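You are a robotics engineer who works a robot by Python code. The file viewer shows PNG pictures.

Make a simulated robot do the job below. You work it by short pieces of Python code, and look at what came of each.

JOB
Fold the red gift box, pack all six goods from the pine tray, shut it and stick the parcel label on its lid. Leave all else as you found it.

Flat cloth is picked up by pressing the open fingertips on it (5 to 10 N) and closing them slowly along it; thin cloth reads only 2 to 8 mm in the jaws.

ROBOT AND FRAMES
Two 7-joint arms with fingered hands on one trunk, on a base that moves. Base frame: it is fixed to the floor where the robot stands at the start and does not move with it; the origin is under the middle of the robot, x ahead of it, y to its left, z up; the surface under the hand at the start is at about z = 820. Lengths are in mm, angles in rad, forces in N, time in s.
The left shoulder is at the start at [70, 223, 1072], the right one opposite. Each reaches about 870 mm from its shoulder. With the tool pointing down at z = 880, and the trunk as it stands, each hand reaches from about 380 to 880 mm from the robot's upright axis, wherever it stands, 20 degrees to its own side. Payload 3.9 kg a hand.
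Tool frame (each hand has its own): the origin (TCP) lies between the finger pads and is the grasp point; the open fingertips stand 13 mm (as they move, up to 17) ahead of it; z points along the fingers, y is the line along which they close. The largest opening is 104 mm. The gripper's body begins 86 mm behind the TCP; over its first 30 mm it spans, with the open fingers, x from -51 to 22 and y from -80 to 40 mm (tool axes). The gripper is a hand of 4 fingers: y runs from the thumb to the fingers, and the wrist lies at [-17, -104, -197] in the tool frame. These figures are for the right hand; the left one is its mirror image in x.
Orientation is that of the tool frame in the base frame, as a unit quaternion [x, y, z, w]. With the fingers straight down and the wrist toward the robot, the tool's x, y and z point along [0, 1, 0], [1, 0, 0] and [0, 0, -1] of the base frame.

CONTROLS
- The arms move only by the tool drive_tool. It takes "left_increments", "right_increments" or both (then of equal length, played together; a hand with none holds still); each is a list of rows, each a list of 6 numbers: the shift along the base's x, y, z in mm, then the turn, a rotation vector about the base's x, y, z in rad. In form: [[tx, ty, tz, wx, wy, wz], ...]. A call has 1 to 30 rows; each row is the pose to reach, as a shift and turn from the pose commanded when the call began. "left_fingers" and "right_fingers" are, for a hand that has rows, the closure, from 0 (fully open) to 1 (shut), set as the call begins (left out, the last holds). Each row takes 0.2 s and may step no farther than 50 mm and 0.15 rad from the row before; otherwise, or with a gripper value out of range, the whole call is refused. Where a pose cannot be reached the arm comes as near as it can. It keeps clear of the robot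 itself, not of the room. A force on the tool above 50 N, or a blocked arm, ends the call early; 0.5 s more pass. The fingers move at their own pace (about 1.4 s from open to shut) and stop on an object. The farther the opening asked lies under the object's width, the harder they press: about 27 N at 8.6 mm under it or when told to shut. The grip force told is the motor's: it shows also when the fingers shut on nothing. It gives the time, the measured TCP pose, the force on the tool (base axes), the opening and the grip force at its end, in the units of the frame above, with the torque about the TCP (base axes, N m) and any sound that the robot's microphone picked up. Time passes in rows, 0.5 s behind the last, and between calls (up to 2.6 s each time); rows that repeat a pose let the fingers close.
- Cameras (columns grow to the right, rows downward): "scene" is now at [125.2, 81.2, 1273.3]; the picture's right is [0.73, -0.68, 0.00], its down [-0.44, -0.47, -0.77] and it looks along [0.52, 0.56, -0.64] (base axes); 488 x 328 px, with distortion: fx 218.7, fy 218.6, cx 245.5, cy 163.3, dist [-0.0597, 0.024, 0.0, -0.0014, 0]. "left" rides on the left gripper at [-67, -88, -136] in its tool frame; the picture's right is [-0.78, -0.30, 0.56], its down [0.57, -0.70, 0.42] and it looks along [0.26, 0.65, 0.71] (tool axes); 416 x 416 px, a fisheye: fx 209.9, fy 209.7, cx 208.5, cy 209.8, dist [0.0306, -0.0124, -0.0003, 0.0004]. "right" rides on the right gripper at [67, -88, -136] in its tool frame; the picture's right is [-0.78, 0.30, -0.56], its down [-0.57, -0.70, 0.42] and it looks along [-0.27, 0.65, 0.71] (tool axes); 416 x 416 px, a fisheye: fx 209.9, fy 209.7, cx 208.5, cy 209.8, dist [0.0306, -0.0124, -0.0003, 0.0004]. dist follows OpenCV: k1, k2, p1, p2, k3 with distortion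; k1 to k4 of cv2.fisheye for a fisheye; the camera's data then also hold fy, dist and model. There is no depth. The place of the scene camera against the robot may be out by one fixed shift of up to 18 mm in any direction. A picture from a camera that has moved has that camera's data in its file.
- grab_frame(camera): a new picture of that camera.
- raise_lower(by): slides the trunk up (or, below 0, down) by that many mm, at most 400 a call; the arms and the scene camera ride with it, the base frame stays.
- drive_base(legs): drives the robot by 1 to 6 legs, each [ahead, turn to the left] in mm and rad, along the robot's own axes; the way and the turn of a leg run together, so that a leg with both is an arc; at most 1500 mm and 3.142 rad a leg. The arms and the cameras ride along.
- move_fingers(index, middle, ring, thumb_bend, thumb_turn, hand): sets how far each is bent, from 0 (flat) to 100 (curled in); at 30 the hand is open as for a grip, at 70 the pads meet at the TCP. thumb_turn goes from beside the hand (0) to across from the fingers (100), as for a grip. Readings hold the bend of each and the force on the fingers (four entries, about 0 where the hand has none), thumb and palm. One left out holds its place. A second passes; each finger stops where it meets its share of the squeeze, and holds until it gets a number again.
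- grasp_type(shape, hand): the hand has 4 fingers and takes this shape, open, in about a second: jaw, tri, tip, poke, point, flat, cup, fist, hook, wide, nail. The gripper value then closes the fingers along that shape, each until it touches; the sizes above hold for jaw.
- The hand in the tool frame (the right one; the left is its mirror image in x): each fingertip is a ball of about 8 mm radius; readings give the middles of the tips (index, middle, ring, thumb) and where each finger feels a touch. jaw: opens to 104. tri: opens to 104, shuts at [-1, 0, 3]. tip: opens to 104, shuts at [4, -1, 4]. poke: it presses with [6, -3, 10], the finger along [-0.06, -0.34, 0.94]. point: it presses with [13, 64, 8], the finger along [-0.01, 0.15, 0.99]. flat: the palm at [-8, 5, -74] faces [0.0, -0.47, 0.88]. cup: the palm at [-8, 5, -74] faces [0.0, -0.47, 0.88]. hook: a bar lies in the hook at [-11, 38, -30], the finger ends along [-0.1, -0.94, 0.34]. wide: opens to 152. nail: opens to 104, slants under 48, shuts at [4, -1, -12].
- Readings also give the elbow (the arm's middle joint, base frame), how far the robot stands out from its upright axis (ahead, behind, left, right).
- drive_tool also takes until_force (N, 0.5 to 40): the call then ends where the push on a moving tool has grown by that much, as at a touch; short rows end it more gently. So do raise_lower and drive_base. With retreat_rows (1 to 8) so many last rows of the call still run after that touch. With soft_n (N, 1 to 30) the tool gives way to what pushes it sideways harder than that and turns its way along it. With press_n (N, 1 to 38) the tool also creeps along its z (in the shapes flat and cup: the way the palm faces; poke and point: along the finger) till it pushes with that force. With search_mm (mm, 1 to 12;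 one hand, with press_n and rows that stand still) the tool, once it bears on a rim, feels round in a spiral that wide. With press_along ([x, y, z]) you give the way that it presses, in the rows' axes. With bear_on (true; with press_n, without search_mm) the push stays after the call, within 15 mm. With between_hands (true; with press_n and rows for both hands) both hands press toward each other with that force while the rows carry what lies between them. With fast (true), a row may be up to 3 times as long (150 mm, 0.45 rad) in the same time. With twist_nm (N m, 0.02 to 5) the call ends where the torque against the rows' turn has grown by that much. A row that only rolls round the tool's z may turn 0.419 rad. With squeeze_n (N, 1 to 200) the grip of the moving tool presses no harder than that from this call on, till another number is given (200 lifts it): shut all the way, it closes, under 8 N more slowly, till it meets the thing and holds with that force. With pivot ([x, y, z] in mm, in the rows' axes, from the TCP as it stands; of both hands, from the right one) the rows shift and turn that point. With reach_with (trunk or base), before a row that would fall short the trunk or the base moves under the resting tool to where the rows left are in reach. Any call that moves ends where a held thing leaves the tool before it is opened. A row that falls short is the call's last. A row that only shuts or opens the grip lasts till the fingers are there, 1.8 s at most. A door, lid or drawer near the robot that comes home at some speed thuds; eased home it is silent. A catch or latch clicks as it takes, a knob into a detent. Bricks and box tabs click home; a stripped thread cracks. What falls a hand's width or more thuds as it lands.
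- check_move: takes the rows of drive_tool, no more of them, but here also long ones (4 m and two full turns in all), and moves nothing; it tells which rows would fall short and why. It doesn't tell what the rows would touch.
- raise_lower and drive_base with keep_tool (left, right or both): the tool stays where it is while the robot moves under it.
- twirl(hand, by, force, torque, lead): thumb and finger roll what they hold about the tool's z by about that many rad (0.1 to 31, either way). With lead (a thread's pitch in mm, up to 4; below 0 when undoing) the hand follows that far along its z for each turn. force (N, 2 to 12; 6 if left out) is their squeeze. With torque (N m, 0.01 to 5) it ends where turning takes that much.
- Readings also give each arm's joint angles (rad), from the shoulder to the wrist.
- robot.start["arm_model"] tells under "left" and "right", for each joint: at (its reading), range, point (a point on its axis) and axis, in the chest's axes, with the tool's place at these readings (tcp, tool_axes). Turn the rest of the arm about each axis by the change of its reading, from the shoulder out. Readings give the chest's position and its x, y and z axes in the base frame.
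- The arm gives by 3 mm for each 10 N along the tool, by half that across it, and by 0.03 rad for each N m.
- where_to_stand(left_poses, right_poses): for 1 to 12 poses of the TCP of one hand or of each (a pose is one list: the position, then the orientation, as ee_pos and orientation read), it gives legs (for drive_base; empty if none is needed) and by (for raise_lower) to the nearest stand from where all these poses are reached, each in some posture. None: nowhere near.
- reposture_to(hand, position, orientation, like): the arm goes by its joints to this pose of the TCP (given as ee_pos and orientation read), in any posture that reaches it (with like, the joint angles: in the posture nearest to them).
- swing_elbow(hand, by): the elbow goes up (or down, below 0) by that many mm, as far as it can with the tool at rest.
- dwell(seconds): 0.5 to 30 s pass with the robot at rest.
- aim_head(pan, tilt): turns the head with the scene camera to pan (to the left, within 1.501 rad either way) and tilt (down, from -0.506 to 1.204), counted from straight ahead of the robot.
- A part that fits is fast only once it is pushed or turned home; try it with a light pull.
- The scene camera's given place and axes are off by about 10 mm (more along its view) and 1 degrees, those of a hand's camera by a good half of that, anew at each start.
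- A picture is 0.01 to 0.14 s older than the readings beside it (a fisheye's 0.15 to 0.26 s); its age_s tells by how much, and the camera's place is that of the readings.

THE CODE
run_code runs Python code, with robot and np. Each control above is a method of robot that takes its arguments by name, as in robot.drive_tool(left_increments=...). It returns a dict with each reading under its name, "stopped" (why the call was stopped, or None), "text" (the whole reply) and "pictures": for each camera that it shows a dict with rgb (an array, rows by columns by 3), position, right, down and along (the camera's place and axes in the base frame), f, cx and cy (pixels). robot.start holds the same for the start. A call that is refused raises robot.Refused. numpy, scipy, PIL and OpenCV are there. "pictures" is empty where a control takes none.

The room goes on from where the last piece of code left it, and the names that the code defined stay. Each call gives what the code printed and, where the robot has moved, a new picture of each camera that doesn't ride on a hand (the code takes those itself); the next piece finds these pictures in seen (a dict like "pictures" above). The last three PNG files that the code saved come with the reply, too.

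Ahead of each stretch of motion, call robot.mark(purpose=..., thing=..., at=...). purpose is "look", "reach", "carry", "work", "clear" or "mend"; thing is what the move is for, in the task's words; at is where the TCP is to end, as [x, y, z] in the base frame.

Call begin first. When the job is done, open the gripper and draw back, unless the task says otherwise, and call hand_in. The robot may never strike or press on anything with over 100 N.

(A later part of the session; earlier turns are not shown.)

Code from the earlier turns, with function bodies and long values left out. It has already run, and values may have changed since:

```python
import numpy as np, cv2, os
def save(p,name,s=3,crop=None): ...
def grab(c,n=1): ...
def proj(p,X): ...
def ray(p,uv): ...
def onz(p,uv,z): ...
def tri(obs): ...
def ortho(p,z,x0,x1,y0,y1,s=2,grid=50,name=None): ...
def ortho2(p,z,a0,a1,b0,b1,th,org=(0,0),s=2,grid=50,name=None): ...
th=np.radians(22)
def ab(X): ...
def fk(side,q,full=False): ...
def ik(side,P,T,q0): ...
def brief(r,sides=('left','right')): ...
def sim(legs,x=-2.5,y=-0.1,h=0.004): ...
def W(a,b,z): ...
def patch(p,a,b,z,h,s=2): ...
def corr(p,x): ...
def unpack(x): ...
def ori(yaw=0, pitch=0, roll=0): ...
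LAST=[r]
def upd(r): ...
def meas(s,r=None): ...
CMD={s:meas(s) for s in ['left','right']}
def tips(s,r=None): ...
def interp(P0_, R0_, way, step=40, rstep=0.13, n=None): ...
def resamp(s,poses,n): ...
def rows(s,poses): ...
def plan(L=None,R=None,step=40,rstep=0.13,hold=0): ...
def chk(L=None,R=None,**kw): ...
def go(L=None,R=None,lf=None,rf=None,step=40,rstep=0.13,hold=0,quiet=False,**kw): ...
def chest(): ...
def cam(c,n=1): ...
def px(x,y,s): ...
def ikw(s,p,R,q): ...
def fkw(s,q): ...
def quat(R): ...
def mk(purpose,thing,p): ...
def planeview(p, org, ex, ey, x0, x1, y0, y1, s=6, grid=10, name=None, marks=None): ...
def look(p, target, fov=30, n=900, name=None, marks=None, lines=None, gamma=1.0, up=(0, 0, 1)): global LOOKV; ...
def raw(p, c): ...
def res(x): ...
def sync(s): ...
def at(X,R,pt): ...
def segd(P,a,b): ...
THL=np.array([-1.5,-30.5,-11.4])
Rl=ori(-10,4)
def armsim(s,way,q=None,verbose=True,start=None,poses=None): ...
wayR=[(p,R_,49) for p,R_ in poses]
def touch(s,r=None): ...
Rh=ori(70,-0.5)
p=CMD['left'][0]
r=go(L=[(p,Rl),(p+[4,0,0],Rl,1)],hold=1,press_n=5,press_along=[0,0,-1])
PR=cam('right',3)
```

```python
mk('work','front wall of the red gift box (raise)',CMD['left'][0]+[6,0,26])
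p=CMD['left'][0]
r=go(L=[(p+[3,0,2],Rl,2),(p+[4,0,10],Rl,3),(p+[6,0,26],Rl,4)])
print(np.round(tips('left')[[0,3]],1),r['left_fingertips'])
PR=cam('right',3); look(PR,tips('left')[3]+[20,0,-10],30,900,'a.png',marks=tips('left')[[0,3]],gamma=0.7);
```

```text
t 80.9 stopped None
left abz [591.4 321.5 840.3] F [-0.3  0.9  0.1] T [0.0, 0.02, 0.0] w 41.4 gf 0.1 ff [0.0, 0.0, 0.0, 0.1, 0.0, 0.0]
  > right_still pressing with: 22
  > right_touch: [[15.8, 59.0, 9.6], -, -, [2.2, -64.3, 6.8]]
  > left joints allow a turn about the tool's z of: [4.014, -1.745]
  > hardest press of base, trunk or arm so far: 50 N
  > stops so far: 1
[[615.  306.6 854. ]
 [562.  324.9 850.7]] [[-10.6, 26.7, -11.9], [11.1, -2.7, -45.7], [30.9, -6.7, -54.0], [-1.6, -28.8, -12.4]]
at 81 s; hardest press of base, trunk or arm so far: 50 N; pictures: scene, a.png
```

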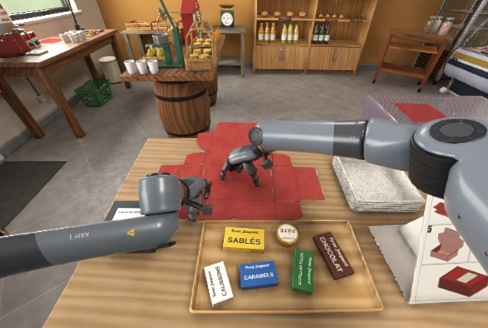

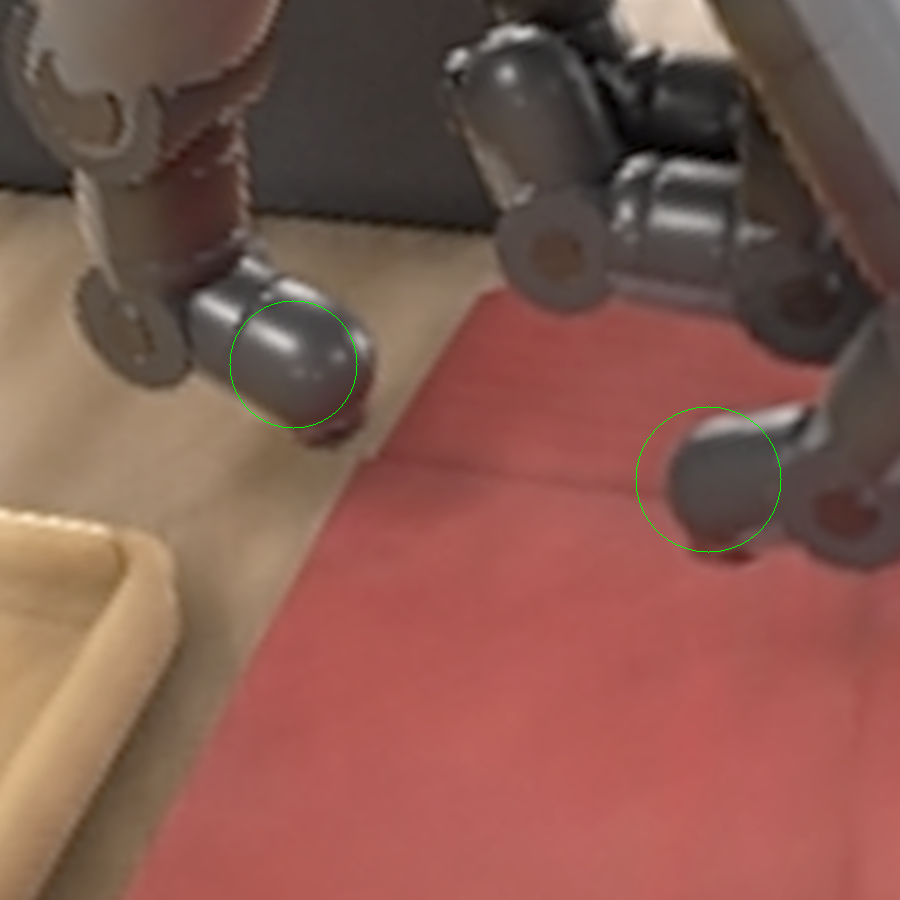

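```python
ortho2(PR,822,520,800,60,420,th,s=3,grid=10,name='b.png'); save(PR,'a.png',2.5)
PL=cam('left',3); ortho2(PL,822,500,680,140,400,th,s=4,grid=10,name='c.png');
```

```text
at 83 s; hardest press of base, trunk or arm so far: 50 N; pictures: b.png, a.png, c.png
```

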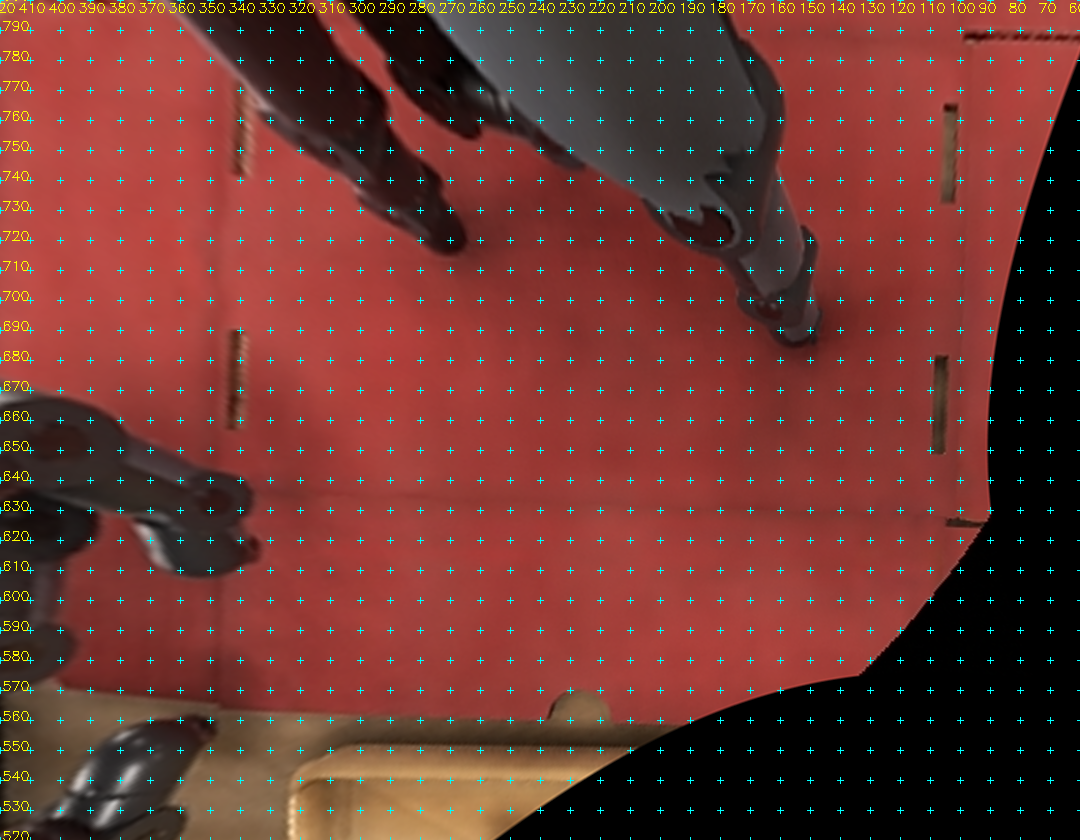

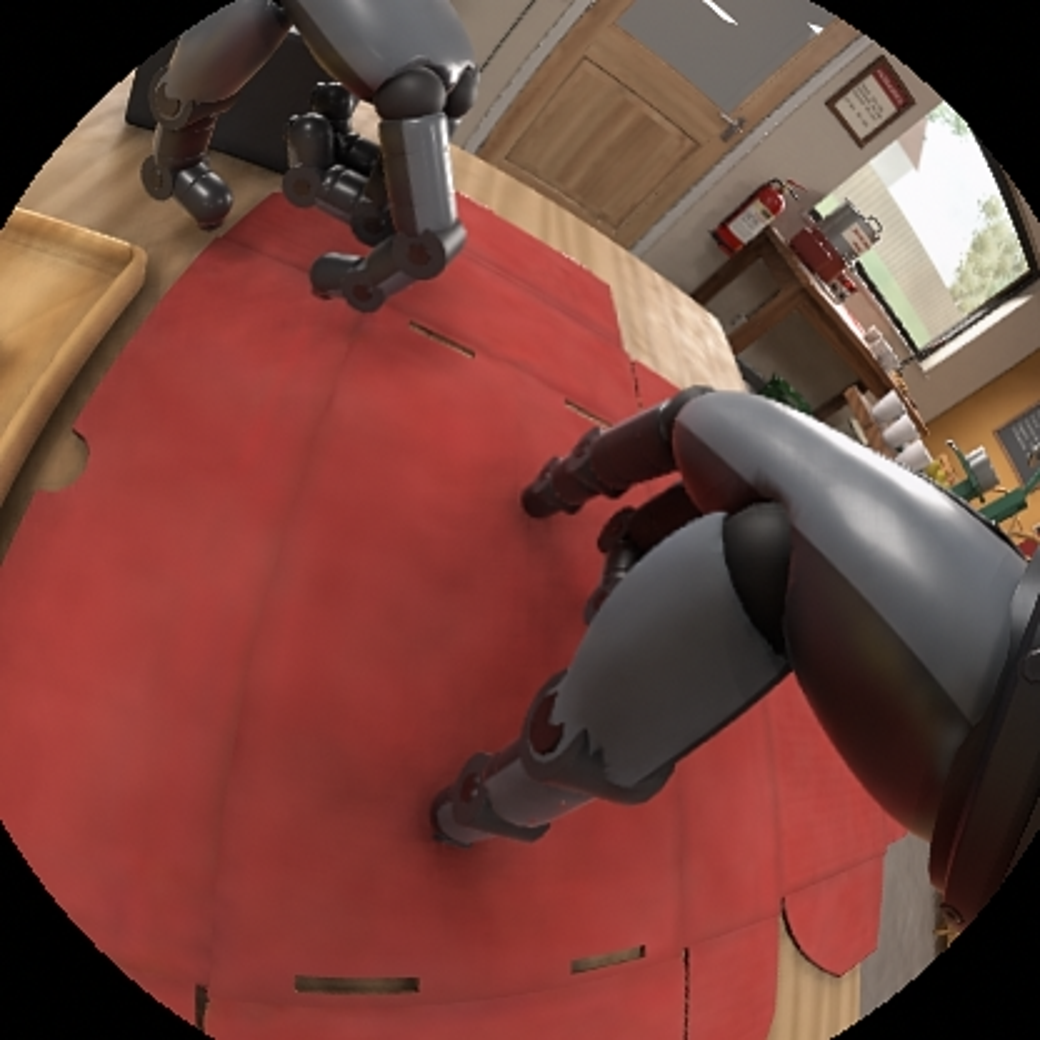

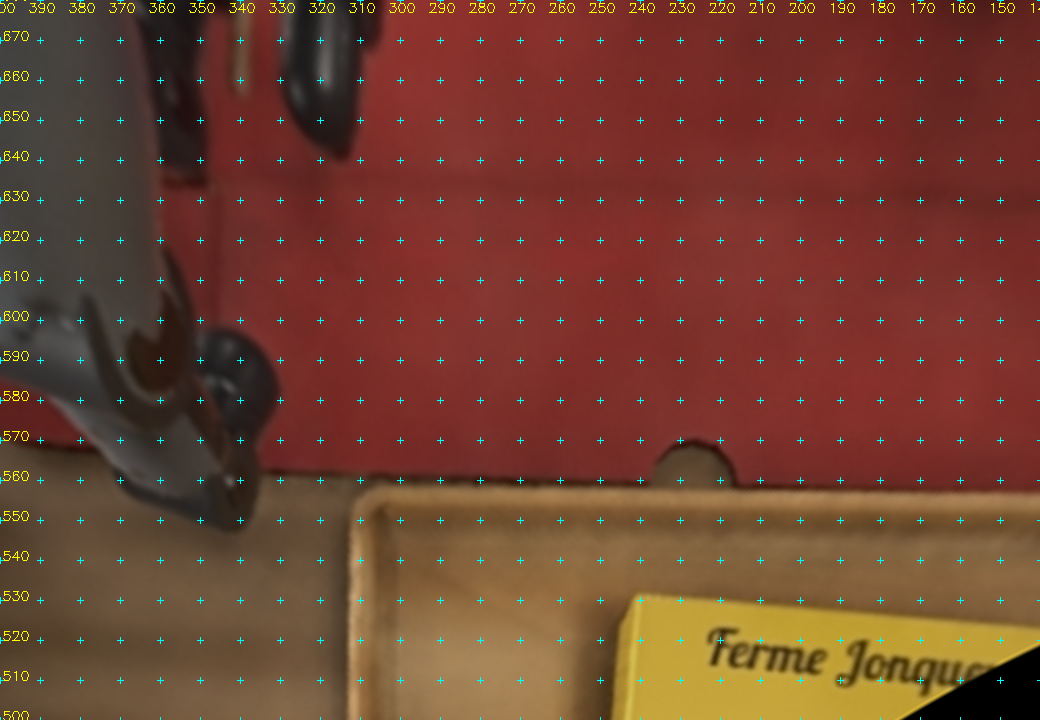

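```python
mk('mend','front wall of the red gift box (nail under its edge)',at([556,330,829],ori(0,-6),THL))
r=upd(robot.move_fingers(hand='left',index=92)); print(r['left_fingertips'],r['left_bend'])
THL=np.array(r['left_fingertips'][3]); Rl=ori(0,-6); sync('left')
r=go(L=[(at([550,331,834],Rl,THL),Rl,10),(at([550,331,825],Rl,THL),Rl,1.5)],until_force=2.5)
print(np.round(tips('left')[3],1),r['left_fingertips'][3])
p=CMD['left'][0]
r=go(L=[(p,Rl),(p+[12,0,0],Rl,2)],hold=1,press_n=3,press_along=[0,0,-1])
print(np.round(tips('left')[3],1),r['left_fingertips'][3])
PR=cam('right',3); look(PR,tips('left')[3]+[10,0,0],16,900,'a.png',gamma=0.7);
```

```text
[[-7.1, -1.0, -27.6], [11.1, -2.7, -45.7], [30.9, -6.7, -54.0], [-1.6, -28.8, -12.4]] [83.0, 93.0, 95.0, 43.0, 100.0]
t 87.2 stopped stopped in row 9 (left hand): the force on the tool changed by as much as was asked; the commanded pose now lies on the row's line, as far along as the tool got
left abz [579.4 333.  813.4] F [0.7 0.8 0.7] T [-0.02, 0.07, 0.0] w 18.1 gf 0.7 ff [0.0, 0.0, 0.0, 0.0, 1.4, 0.0]
  > left_touch: [-, -, -, [-5.5, -23.8, -3.6]]
  > right_still pressing with: 22
  > right_touch: [[14.9, 58.7, 9.0], -, -, [1.0, -62.9, 6.4]]
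  > left joints allow a turn about the tool's z of: [4.014, -1.745]
  > hardest press of base, trunk or arm so far: 50 N
  > stops so far: 1
  > stopped in row 9 (left hand): the force on the tool changed by as much as was asked; the commanded pose now lies on the row's line, as far along as the tool got
[552.1 331.2 828.7] [-1.6, -28.8, -12.4]
t 89.1 stopped None
left abz [588.7 333.1 813.2] F [-10.    0.9   4.3] T [-0.05, 0.06, 0.03] w 20.6 gf 5.7 ff [0.0, 0.1, 0.0, 0.0, 11.0, 0.1]
  > left_touch: [-, -, -, [0.4, -26.9, -4.2]]
  > right_still pressing with: 22
  > right_touch: [[14.6, 58.8, 9.0], -, -, [2.3, -64.0, 8.5]]
  > left joints allow a turn about the tool's z of: [4.014, -1.745]
  > hardest press of base, trunk or arm so far: 50 N
  > stops so far: 1
[558.3 333.1 828.8] [0.1, -31.9, -12.1]
at 89 s; hardest press of base, trunk or arm so far: 50 N; pictures: scene, a.png
```

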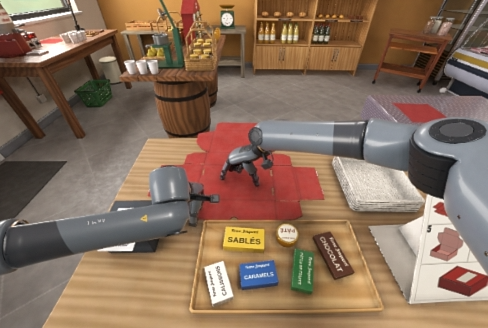

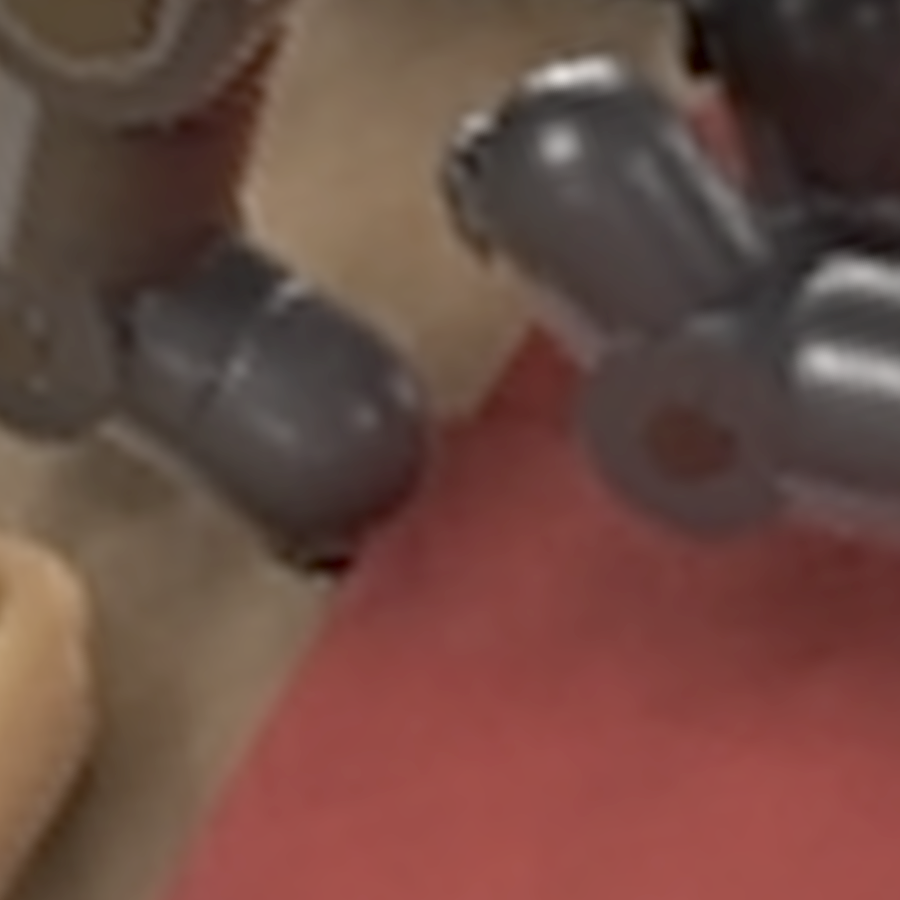

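```python
mk('work','front wall of the red gift box (raise)',CMD['left'][0]+[1,0,12])
p=CMD['left'][0]
r=go(L=[(p+[0,0,4],Rl,2),(p+[1,0,12],Rl,2.5)],hold=2)
print(np.round(tips('left')[3],1),r['left_fingertips'][3])
PR=cam('right',3); look(PR,tips('left')[3]+[20,0,-5],30,900,'a.png',gamma=0.7);
```

```text
t 90.9 stopped None
left abz [589.  332.9 823.8] F [-4.8  0.4 -1.9] T [0.03, -0.07, 0.04] w 21.0 gf 2.9 ff [0.1, 0.0, 0.0, 0.1, 4.8, 0.1]
  > left_mean force: [-5.49, -2.13, -1.55]
  > left_touch: [-, -, -, [5.4, -26.2, -2.8]]
  > right_mean force: [0.92, -0.3, 22.84]
  > right_still pressing with: 22
  > right_touch: [[14.6, 59.2, 9.2], -, -, [2.9, -63.5, 7.9]]
  > left joints allow a turn about the tool's z of: [3.84, -1.745]
  > hardest press of base, trunk or arm so far: 50 N
  > stops so far: 1
[558.9 333.2 838.4] [0.5, -31.5, -11.4]
at 91 s; hardest press of base, trunk or arm so far: 50 N; pictures: scene, a.png
```

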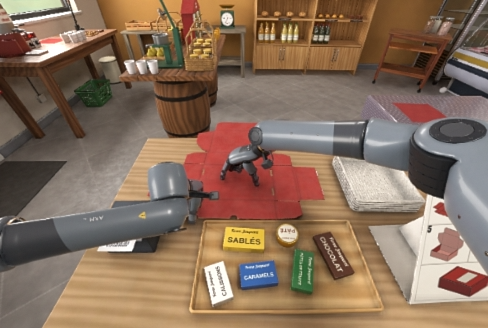

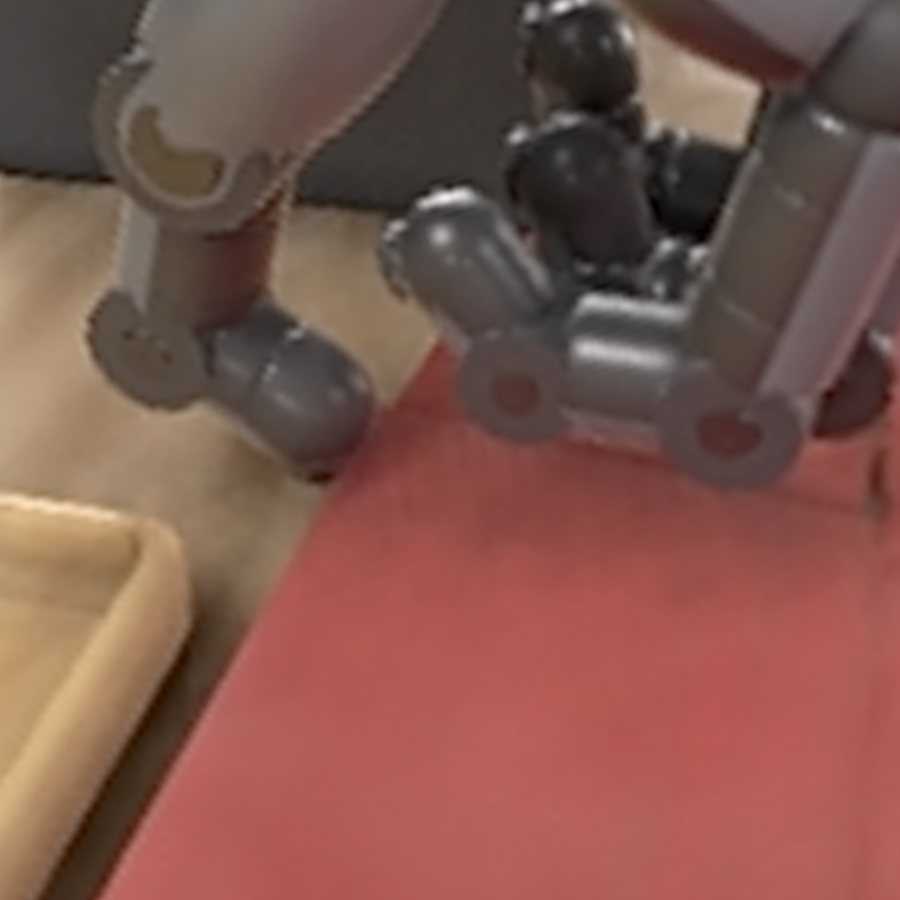

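```python
p0=CMD['left'][0].copy(); t0=np.radians(7.5)
def arcp(t,pre=4):
    t=np.radians(t)
    e=np.array([-74*np.cos(t),0,74*np.sin(t)])-np.array([-74*np.cos(t0),0,74*np.sin(t0)])
    tt=t*0.6
    return p0+e+pre*(np.array([np.cos(tt),0,-np.sin(tt)])-np.array([1,0,0]))
mk('work','front wall of the red gift box (raise)',arcp(65))
r=go(L=[(arcp(t),Rl) for t in np.arange(12,36,4.5)],hold=2)
print(np.round(tips('left')[3],1),r['left_fingertips'][3])
PR=cam('right',1); look(PR,tips('left')[3]+[20,0,-15],40,700,'a.png',gamma=0.7);
if r['left_finger forces'][4]>1:
    r=go(L=[(arcp(t),Rl) for t in np.arange(40,66,5)],hold=2)
    print(np.round(tips('left')[3],1),r['left_fingertips'][3])
    PR=cam('right',1); look(PR,tips('left')[3]+[10,0,-25],40,700,'b.png',gamma=0.7);
```

```text
t 92.7 stopped None
left abz [603.3 332.9 856.6] F [-0.6 -1.2  0. ] T [-0.02, 0.04, 0.0] w 18.6 gf 0.1 ff [0.1, 0.0, 0.1, 0.0, 0.0, 0.0]
  > left_mean force: [0.04, -0.04, 0.08]
  > right_mean force: [-0.31, -1.04, 23.13]
  > right_still pressing with: 22
  > right_touch: [[14.7, 58.1, 9.7], -, -, [3.3, -64.0, 8.4]]
  > left joints allow a turn about the tool's z of: [3.84, -1.745]
  > hardest press of base, trunk or arm so far: 50 N
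  > stops so far: 1
[575.  331.8 872.5] [-0.9, -29.9, -12.8]
at 93 s; hardest press of base, trunk or arm so far: 50 N; pictures: scene, a.png
```

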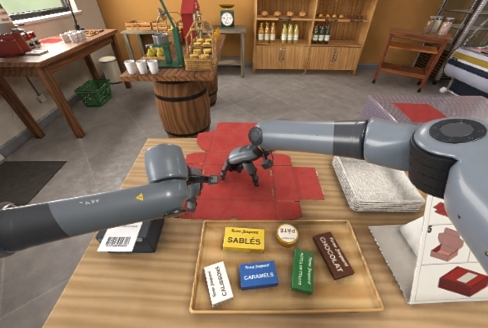

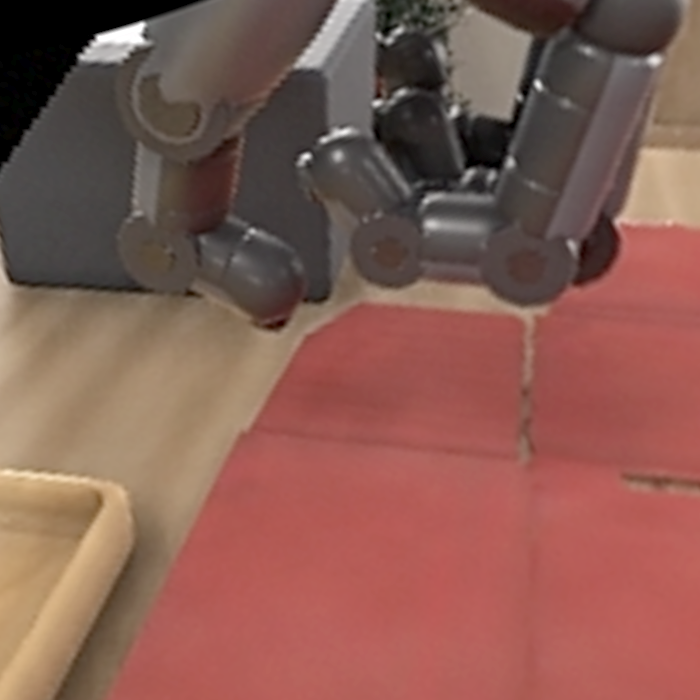

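```python
PR=cam('right',3); PL=cam('left',3)
ortho2(PR,822,520,700,160,440,th,s=4,grid=10,name='b.png'); ortho2(PL,822,520,700,160,440,th,s=4,grid=10,name='c.png');
```

```text
at 95 s; hardest press of base, trunk or arm so far: 50 N; pictures: b.png, c.png
```

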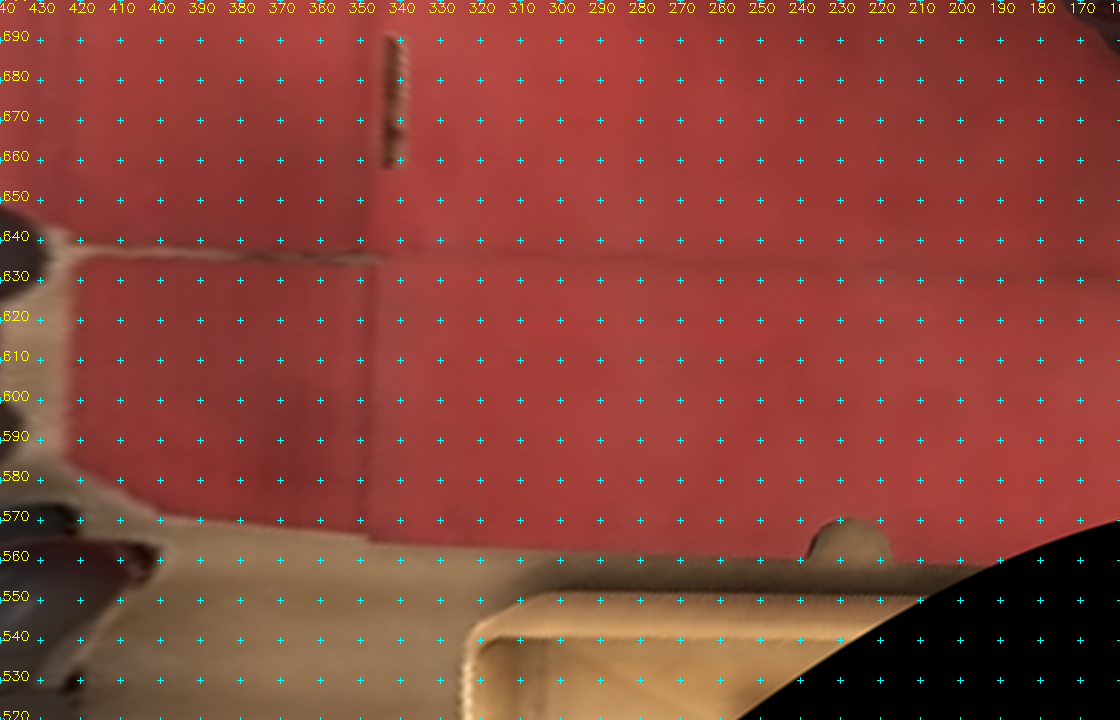

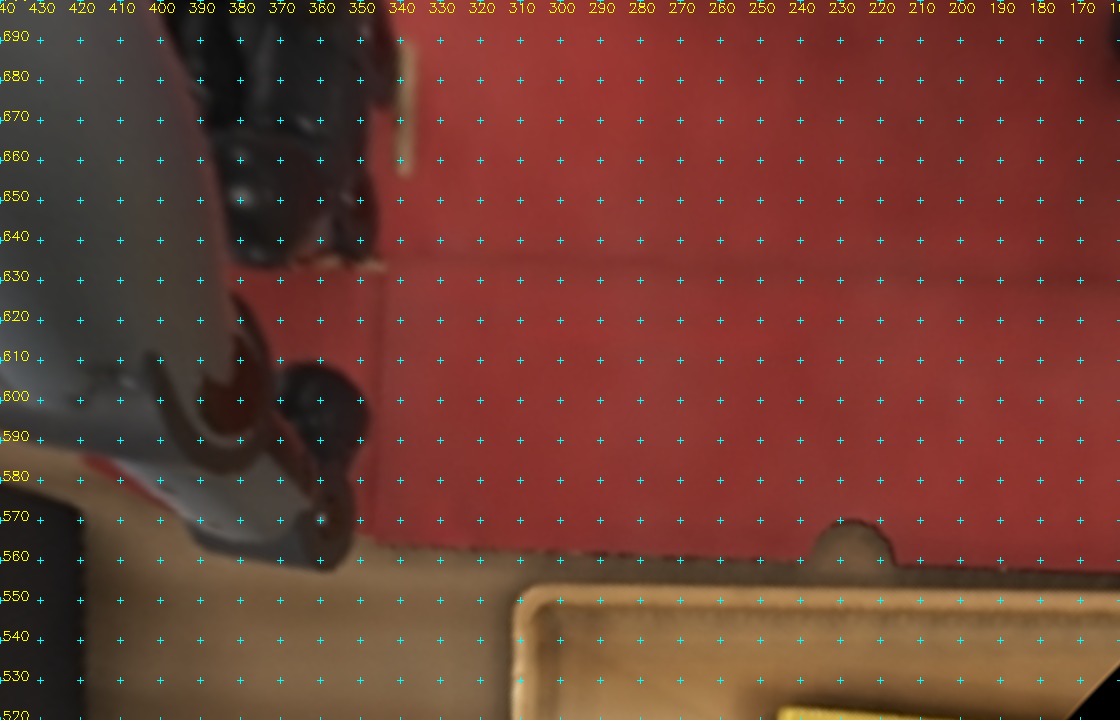

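```python
mk('mend','floor of the red gift box (hold down harder)',[704,238,830])
sync('right'); sync('left'); p=CMD['right'][0]
Rh=ori(70,-2)
r=go(R=[(p+[0,3,14],ori(70,-1)),([704,238,846],Rh)],L=[(at([552,333,858],Rl,THL),Rl),(at([551,333,836],Rl,THL),Rl)],quiet=True)
r=upd(robot.grasp_type(shape='jaw',hand='right')); sync('right'); p=CMD['right'][0]; print(p)
r=go(R=[([704,238,834],Rh,6)],quiet=True); p=CMD['right'][0]
r=go(R=[(p+[0,0,-3],Rh,1.5)]+[(p+[0,0,-3],Rh)]*3,press_n=36,bear_on=True)
print(np.round(tips('right'),1))
mk('work','front wall of the red gift box (nail under its edge)',at([560,333,829],Rl,THL))
sync('left')
r=go(L=[(at([552,333,825],Rl,THL),Rl,2)],until_force=2,quiet=True)
p=CMD['left'][0]; print(np.round(tips('left')[3],1))
r=go(L=[(p,Rl),(p+[18,0,0],Rl,2.5)],hold=2,press_n=4,press_along=[0,0,-1])
print(np.round(tips('left')[3],1),r['left_fingertips'][3])
PR=cam('right',3); look(PR,tips('left')[3]+[8,0,-3],16,900,'a.png',gamma=0.7); ortho2(PR,822,520,700,160,440,th,s=4,grid=10,name='b.png');
```

```text
[704.30500735 234.43322422 836.8       ]
t 99.8 stopped None
right abz [706.1 241.7 831.8] F [-0.2 -2.4 35.3] T [1.95, -0.15, 0.07] w 104.0 gf 0.0 ff [0.0, 31.6, 0.0, 0.0, 3.4, 0.1]
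  > left_mean force: [0.16, 0.13, -0.02]
  > right_mean force: [-1.07, -3.05, 31.92]
  > right_still pressing with: 36
  > right_touch: [-, [-7.2, 68.0, 10.8], -, [-0.4, -61.8, 6.8]]
  > right joints allow a turn about the tool's z of: [0.175, -0.524]
  > hardest press of base, trunk or arm so far: 50 N
  > stops so far: 1
[[715.3 302.8 831.6]
 [738.9 298.4 830.4]
 [759.5 286.5 832.9]
 [685.1 183.2 829.6]]
[550.3 336.1 828.8]
t 104.3 stopped None
left abz [591.9 335.8 815.1] F [-11.6   1.1   3.2] T [-0.01, 0.02, 0.02] w 22.0 gf 5.7 ff [0.0, 0.0, 0.0, 0.0, 13.4, 0.0]
  > left_mean force: [-12.4, -4.03, 4.49]
  > left_touch: [-, -, -, [1.2, -28.7, -4.2]]
  > right_mean force: [3.23, 7.84, 34.5]
  > right_still pressing with: 36
  > right_touch: [-, [-7.2, 63.6, 12.1], -, [4.0, -64.3, 9.0]]
  > left joints allow a turn about the tool's z of: [3.316, -1.222]
  > hardest press of base, trunk or arm so far: 50 N
  > stops so far: 1
[559.9 335.9 829.5] [0.2, -33.3, -10.9]
at 104 s; hardest press of base, trunk or arm so far: 50 N; pictures: scene, a.png, b.png
```

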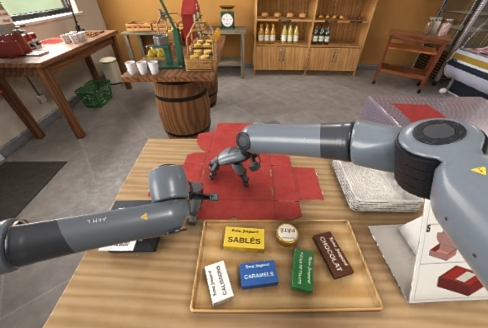

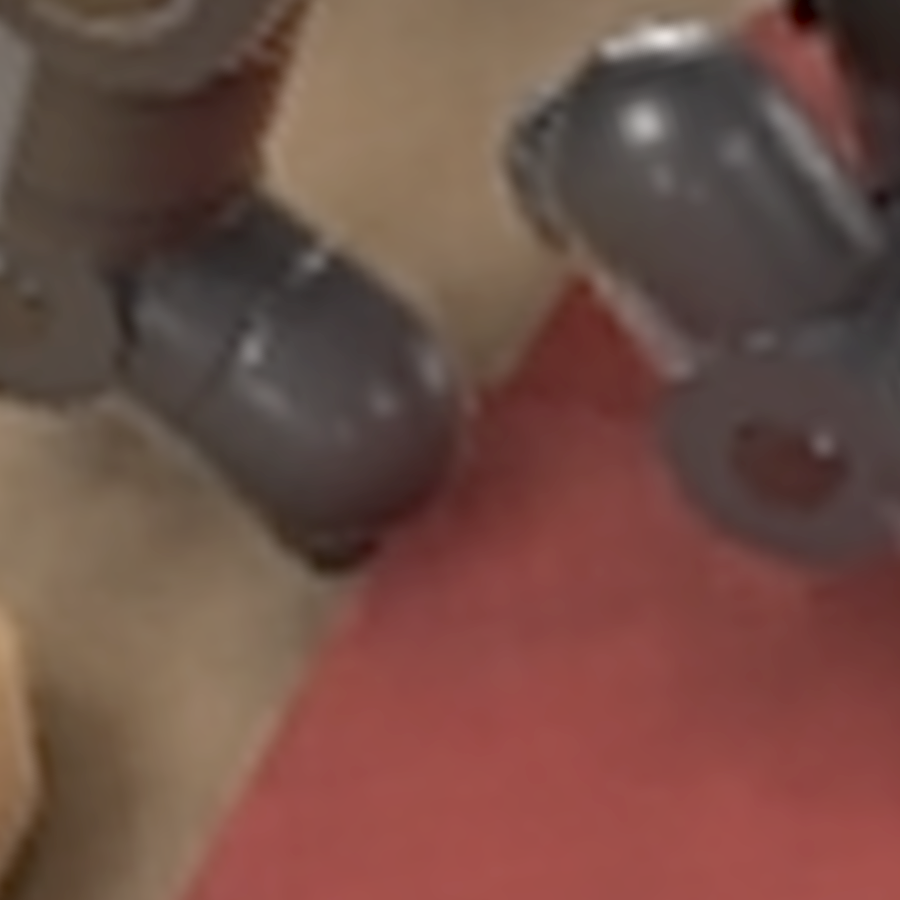

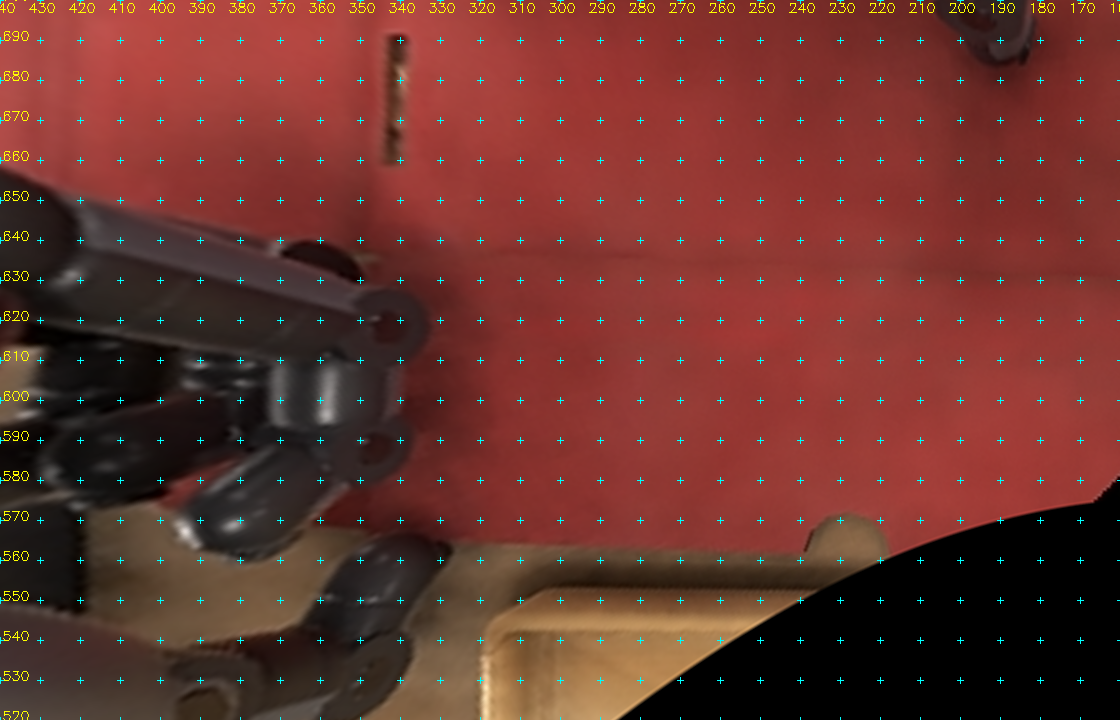

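```python
NT=np.array([0,-28,-3.5])
n0=CMD['left'][0]+CMD['left'][1]@NT   # measured nail tip at the start; preload stays in the command
def arcn(t,pre=9):
    t=np.radians(t); tt=t
    return n0+np.array([73-73*np.cos(t),0,73*np.sin(t)])+pre*(np.array([np.cos(tt),0,-np.sin(tt)])-np.array([1,0,0]))
def wl(t,pit,dz=2.5): 
    R_=ori(0,pit); return (at(arcn(t)+[0,0,dz],R_,NT),R_)
def fab(r,s): 
    return ab(r.get(s+'_mean force',r[s+'_ft_force']))
mk('work','front wall of the red gift box (raise)',wl(16,0)[0])
r=go(L=[wl(0,-6),wl(3,-5),wl(6,-4),wl(9,-3),wl(12,-1.5),wl(16,0)],hold=2,quiet=True)
print(fab(r,'left'),r['left_finger forces'],np.round(tips('left')[3],1),r['left_fingertips'][3],touch('left'))
PR=cam('right',2); look(PR,tips('left')[3]+[15,0,-8],30,900,'a.png',gamma=0.7); ortho2(PR,822,520,700,160,440,th,s=4,grid=10,name='b.png');
```

```text
[-11.2   0.7  -1.4] [0.0, 0.1, 0.1, 0.0, 9.9, 0.0] [559.6 334.4 844.9] [-0.1, -33.8, -10.2] [None, None, None, [5.0, -28.9, -2.5]]
at 106 s; hardest press of base, trunk or arm so far: 50 N; pictures: scene, a.png, b.png
```

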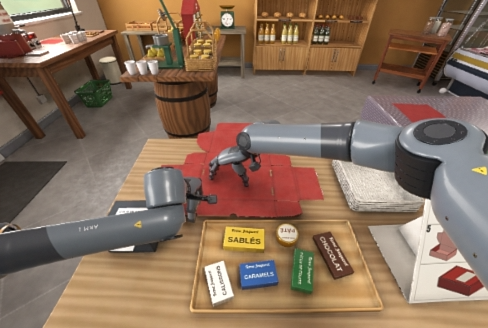

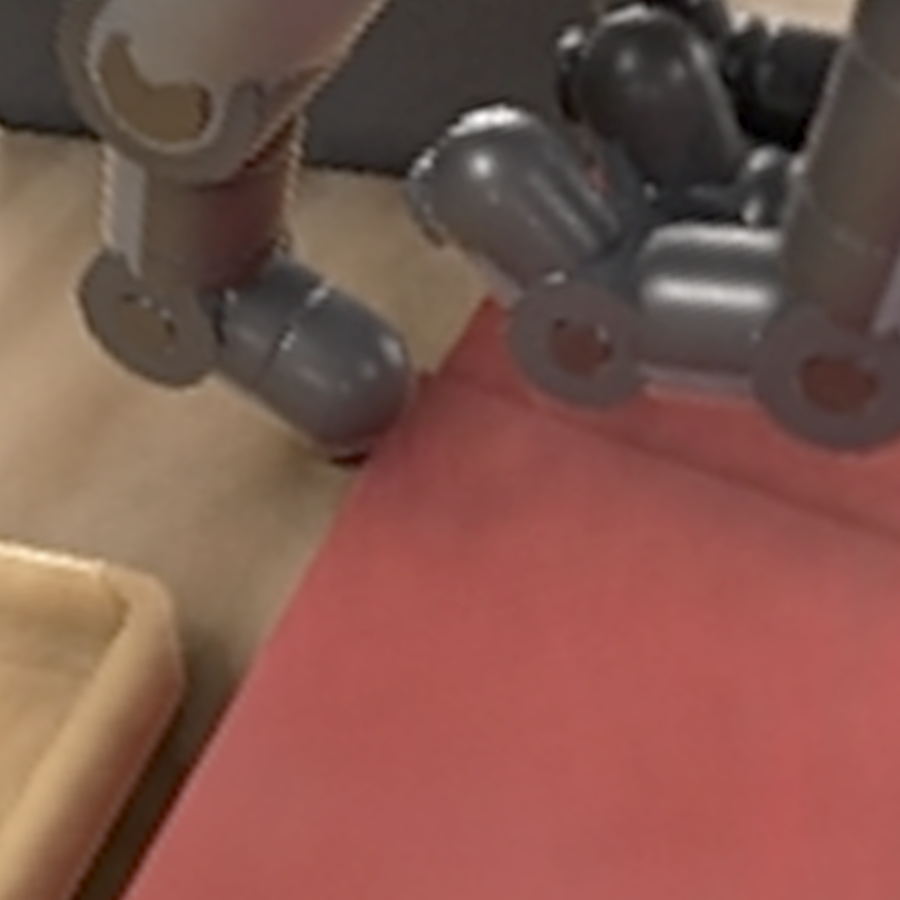

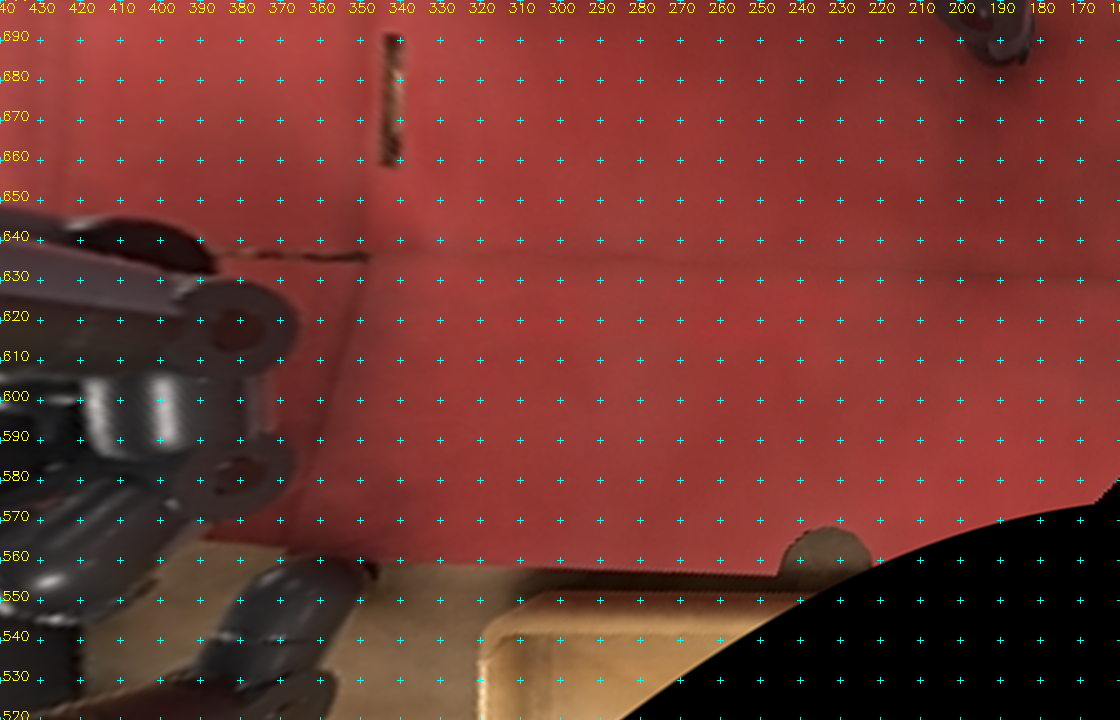

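```python
def wl(t,pit,pre,dz=2.5): 
    R_=ori(0,pit); return (at(arcn(t,9)+(pre-9)*np.array([np.cos(np.radians(t)),0,-np.sin(np.radians(t))])+[0,0,dz],R_,NT),R_)
mk('work','front wall of the red gift box (raise)',wl(31,0,16)[0])
r=go(L=[wl(16,0,12),wl(16.5,0,15),wl(19,0,16),wl(22,0,16),wl(25,0,16),wl(28,0,16),wl(31,0,16)],hold=2,quiet=True)
def state():
    r=LAST[0]; F=fab(r,'left'); p,R_=meas('left'); t=touch('left')
    c=p+R_@np.array(t[3]) if t and t[3] else tips('left')[3]
    ang=np.arctan2(c[2]-820.5,637-c[0])
    print('F',F,'ff',r['left_finger forces'][4],'contact',np.round(c,1),'ang %.1f'%np.degrees(ang),'T %.2f'%(-F[0]*np.sin(ang)-F[2]*np.cos(ang)),'N %.2f'%(-F[0]*np.cos(ang)+F[2]*np.sin(ang)),r['left_fingertips'][3],r['stopped'])
state()
PR=cam('right',2); look(PR,tips('left')[3]+[15,0,-8],36,900,'a.png',gamma=0.7); ortho2(PR,822,520,700,160,440,th,s=4,grid=10,name='b.png');
```

```text
F [-19.8   1.9   2.1] ff 19.4 contact [569.3 340.2 848.2] ang 22.3 T 5.56 N 19.12 [0.2, -36.0, -8.2] None
at 108 s; hardest press of base, trunk or arm so far: 50 N; pictures: scene, a.png, b.png
```

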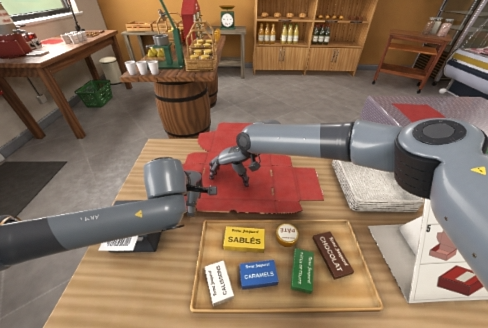

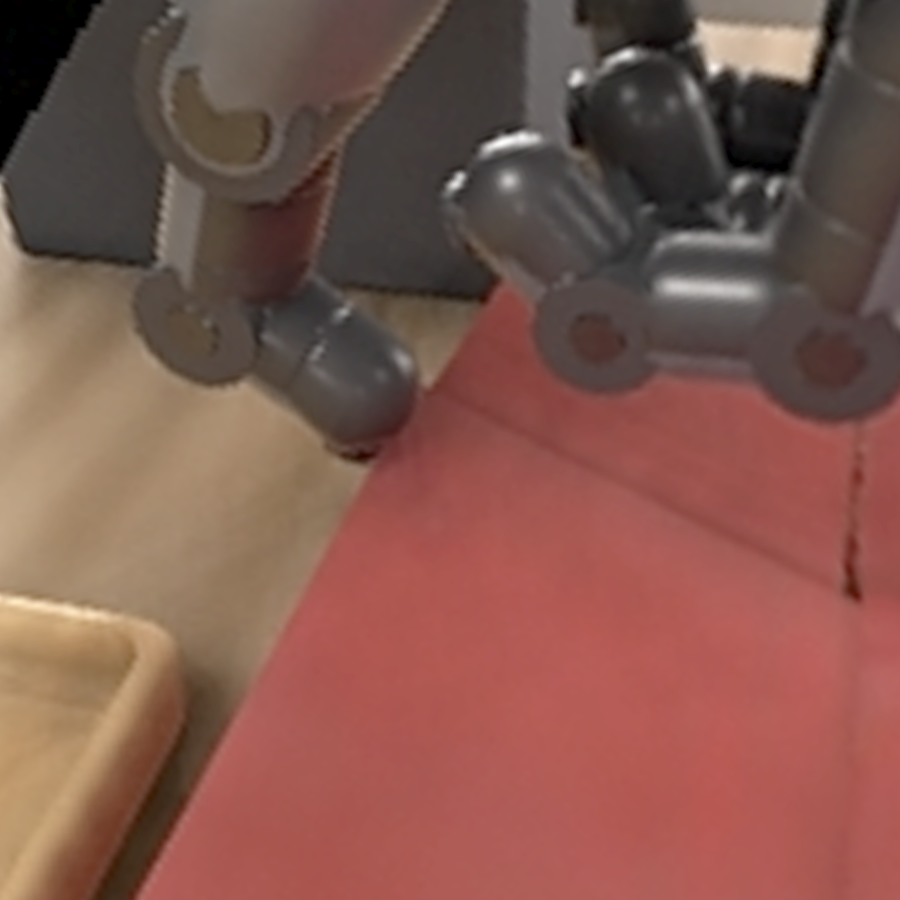

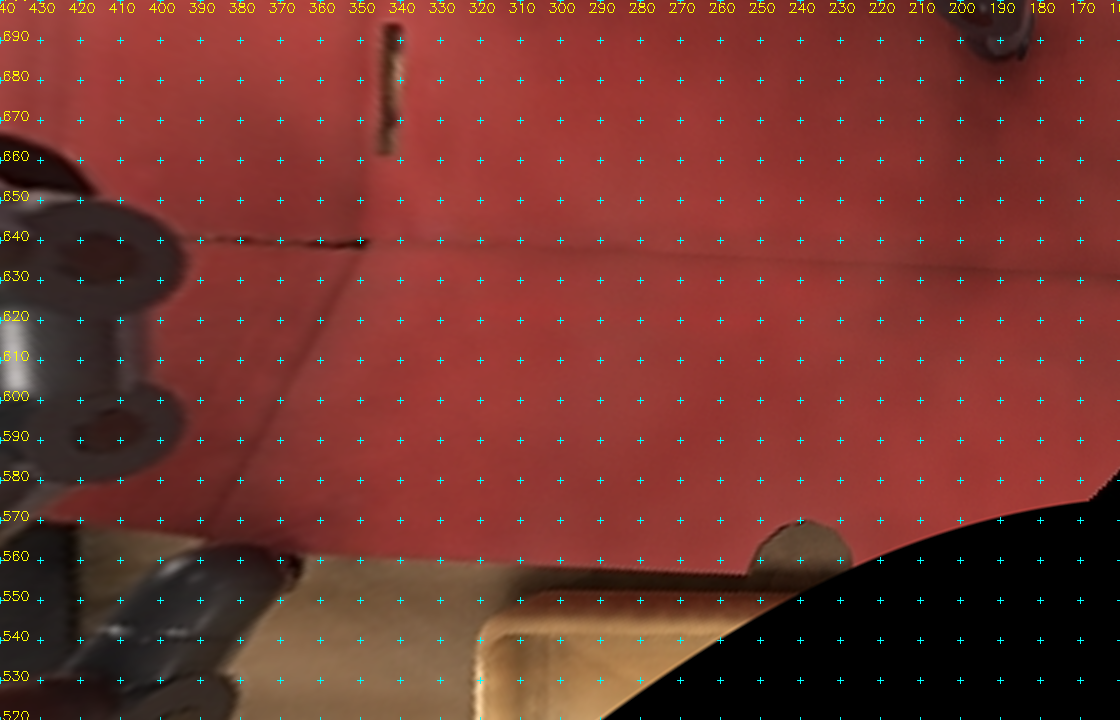

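```python
n0=n0+np.array([1.5,0,0])
mk('work','front wall of the red gift box (raise)',wl(72,0,15)[0])
r=go(L=[wl(t,0,15.5) for t in np.arange(34,52,3.5)],hold=2,quiet=True); state()
if r['left_finger forces'][4]>5:
    r=go(L=[wl(t,0,14) for t in np.arange(55,74,4)],hold=2,quiet=True); state()
PR=cam('right',2); look(PR,tips('left')[3]+[10,0,-25],50,900,'a.png',gamma=0.7); save(PR,'b.png',2.5)
```

```text
F [-17.9   0.6  11.2] ff 20.6 contact [588.3 339.9 872.7] ang 47.0 T 5.44 N 20.40 [0.0, -36.2, -10.8] None
F [-10.3   1.   16.2] ff 18.6 contact [613.  326.9 888.8] ang 70.7 T 4.35 N 18.70 [0.3, -31.2, -13.2] None
at 112 s; hardest press of base, trunk or arm so far: 50 N; pictures: scene, a.png, b.png
```

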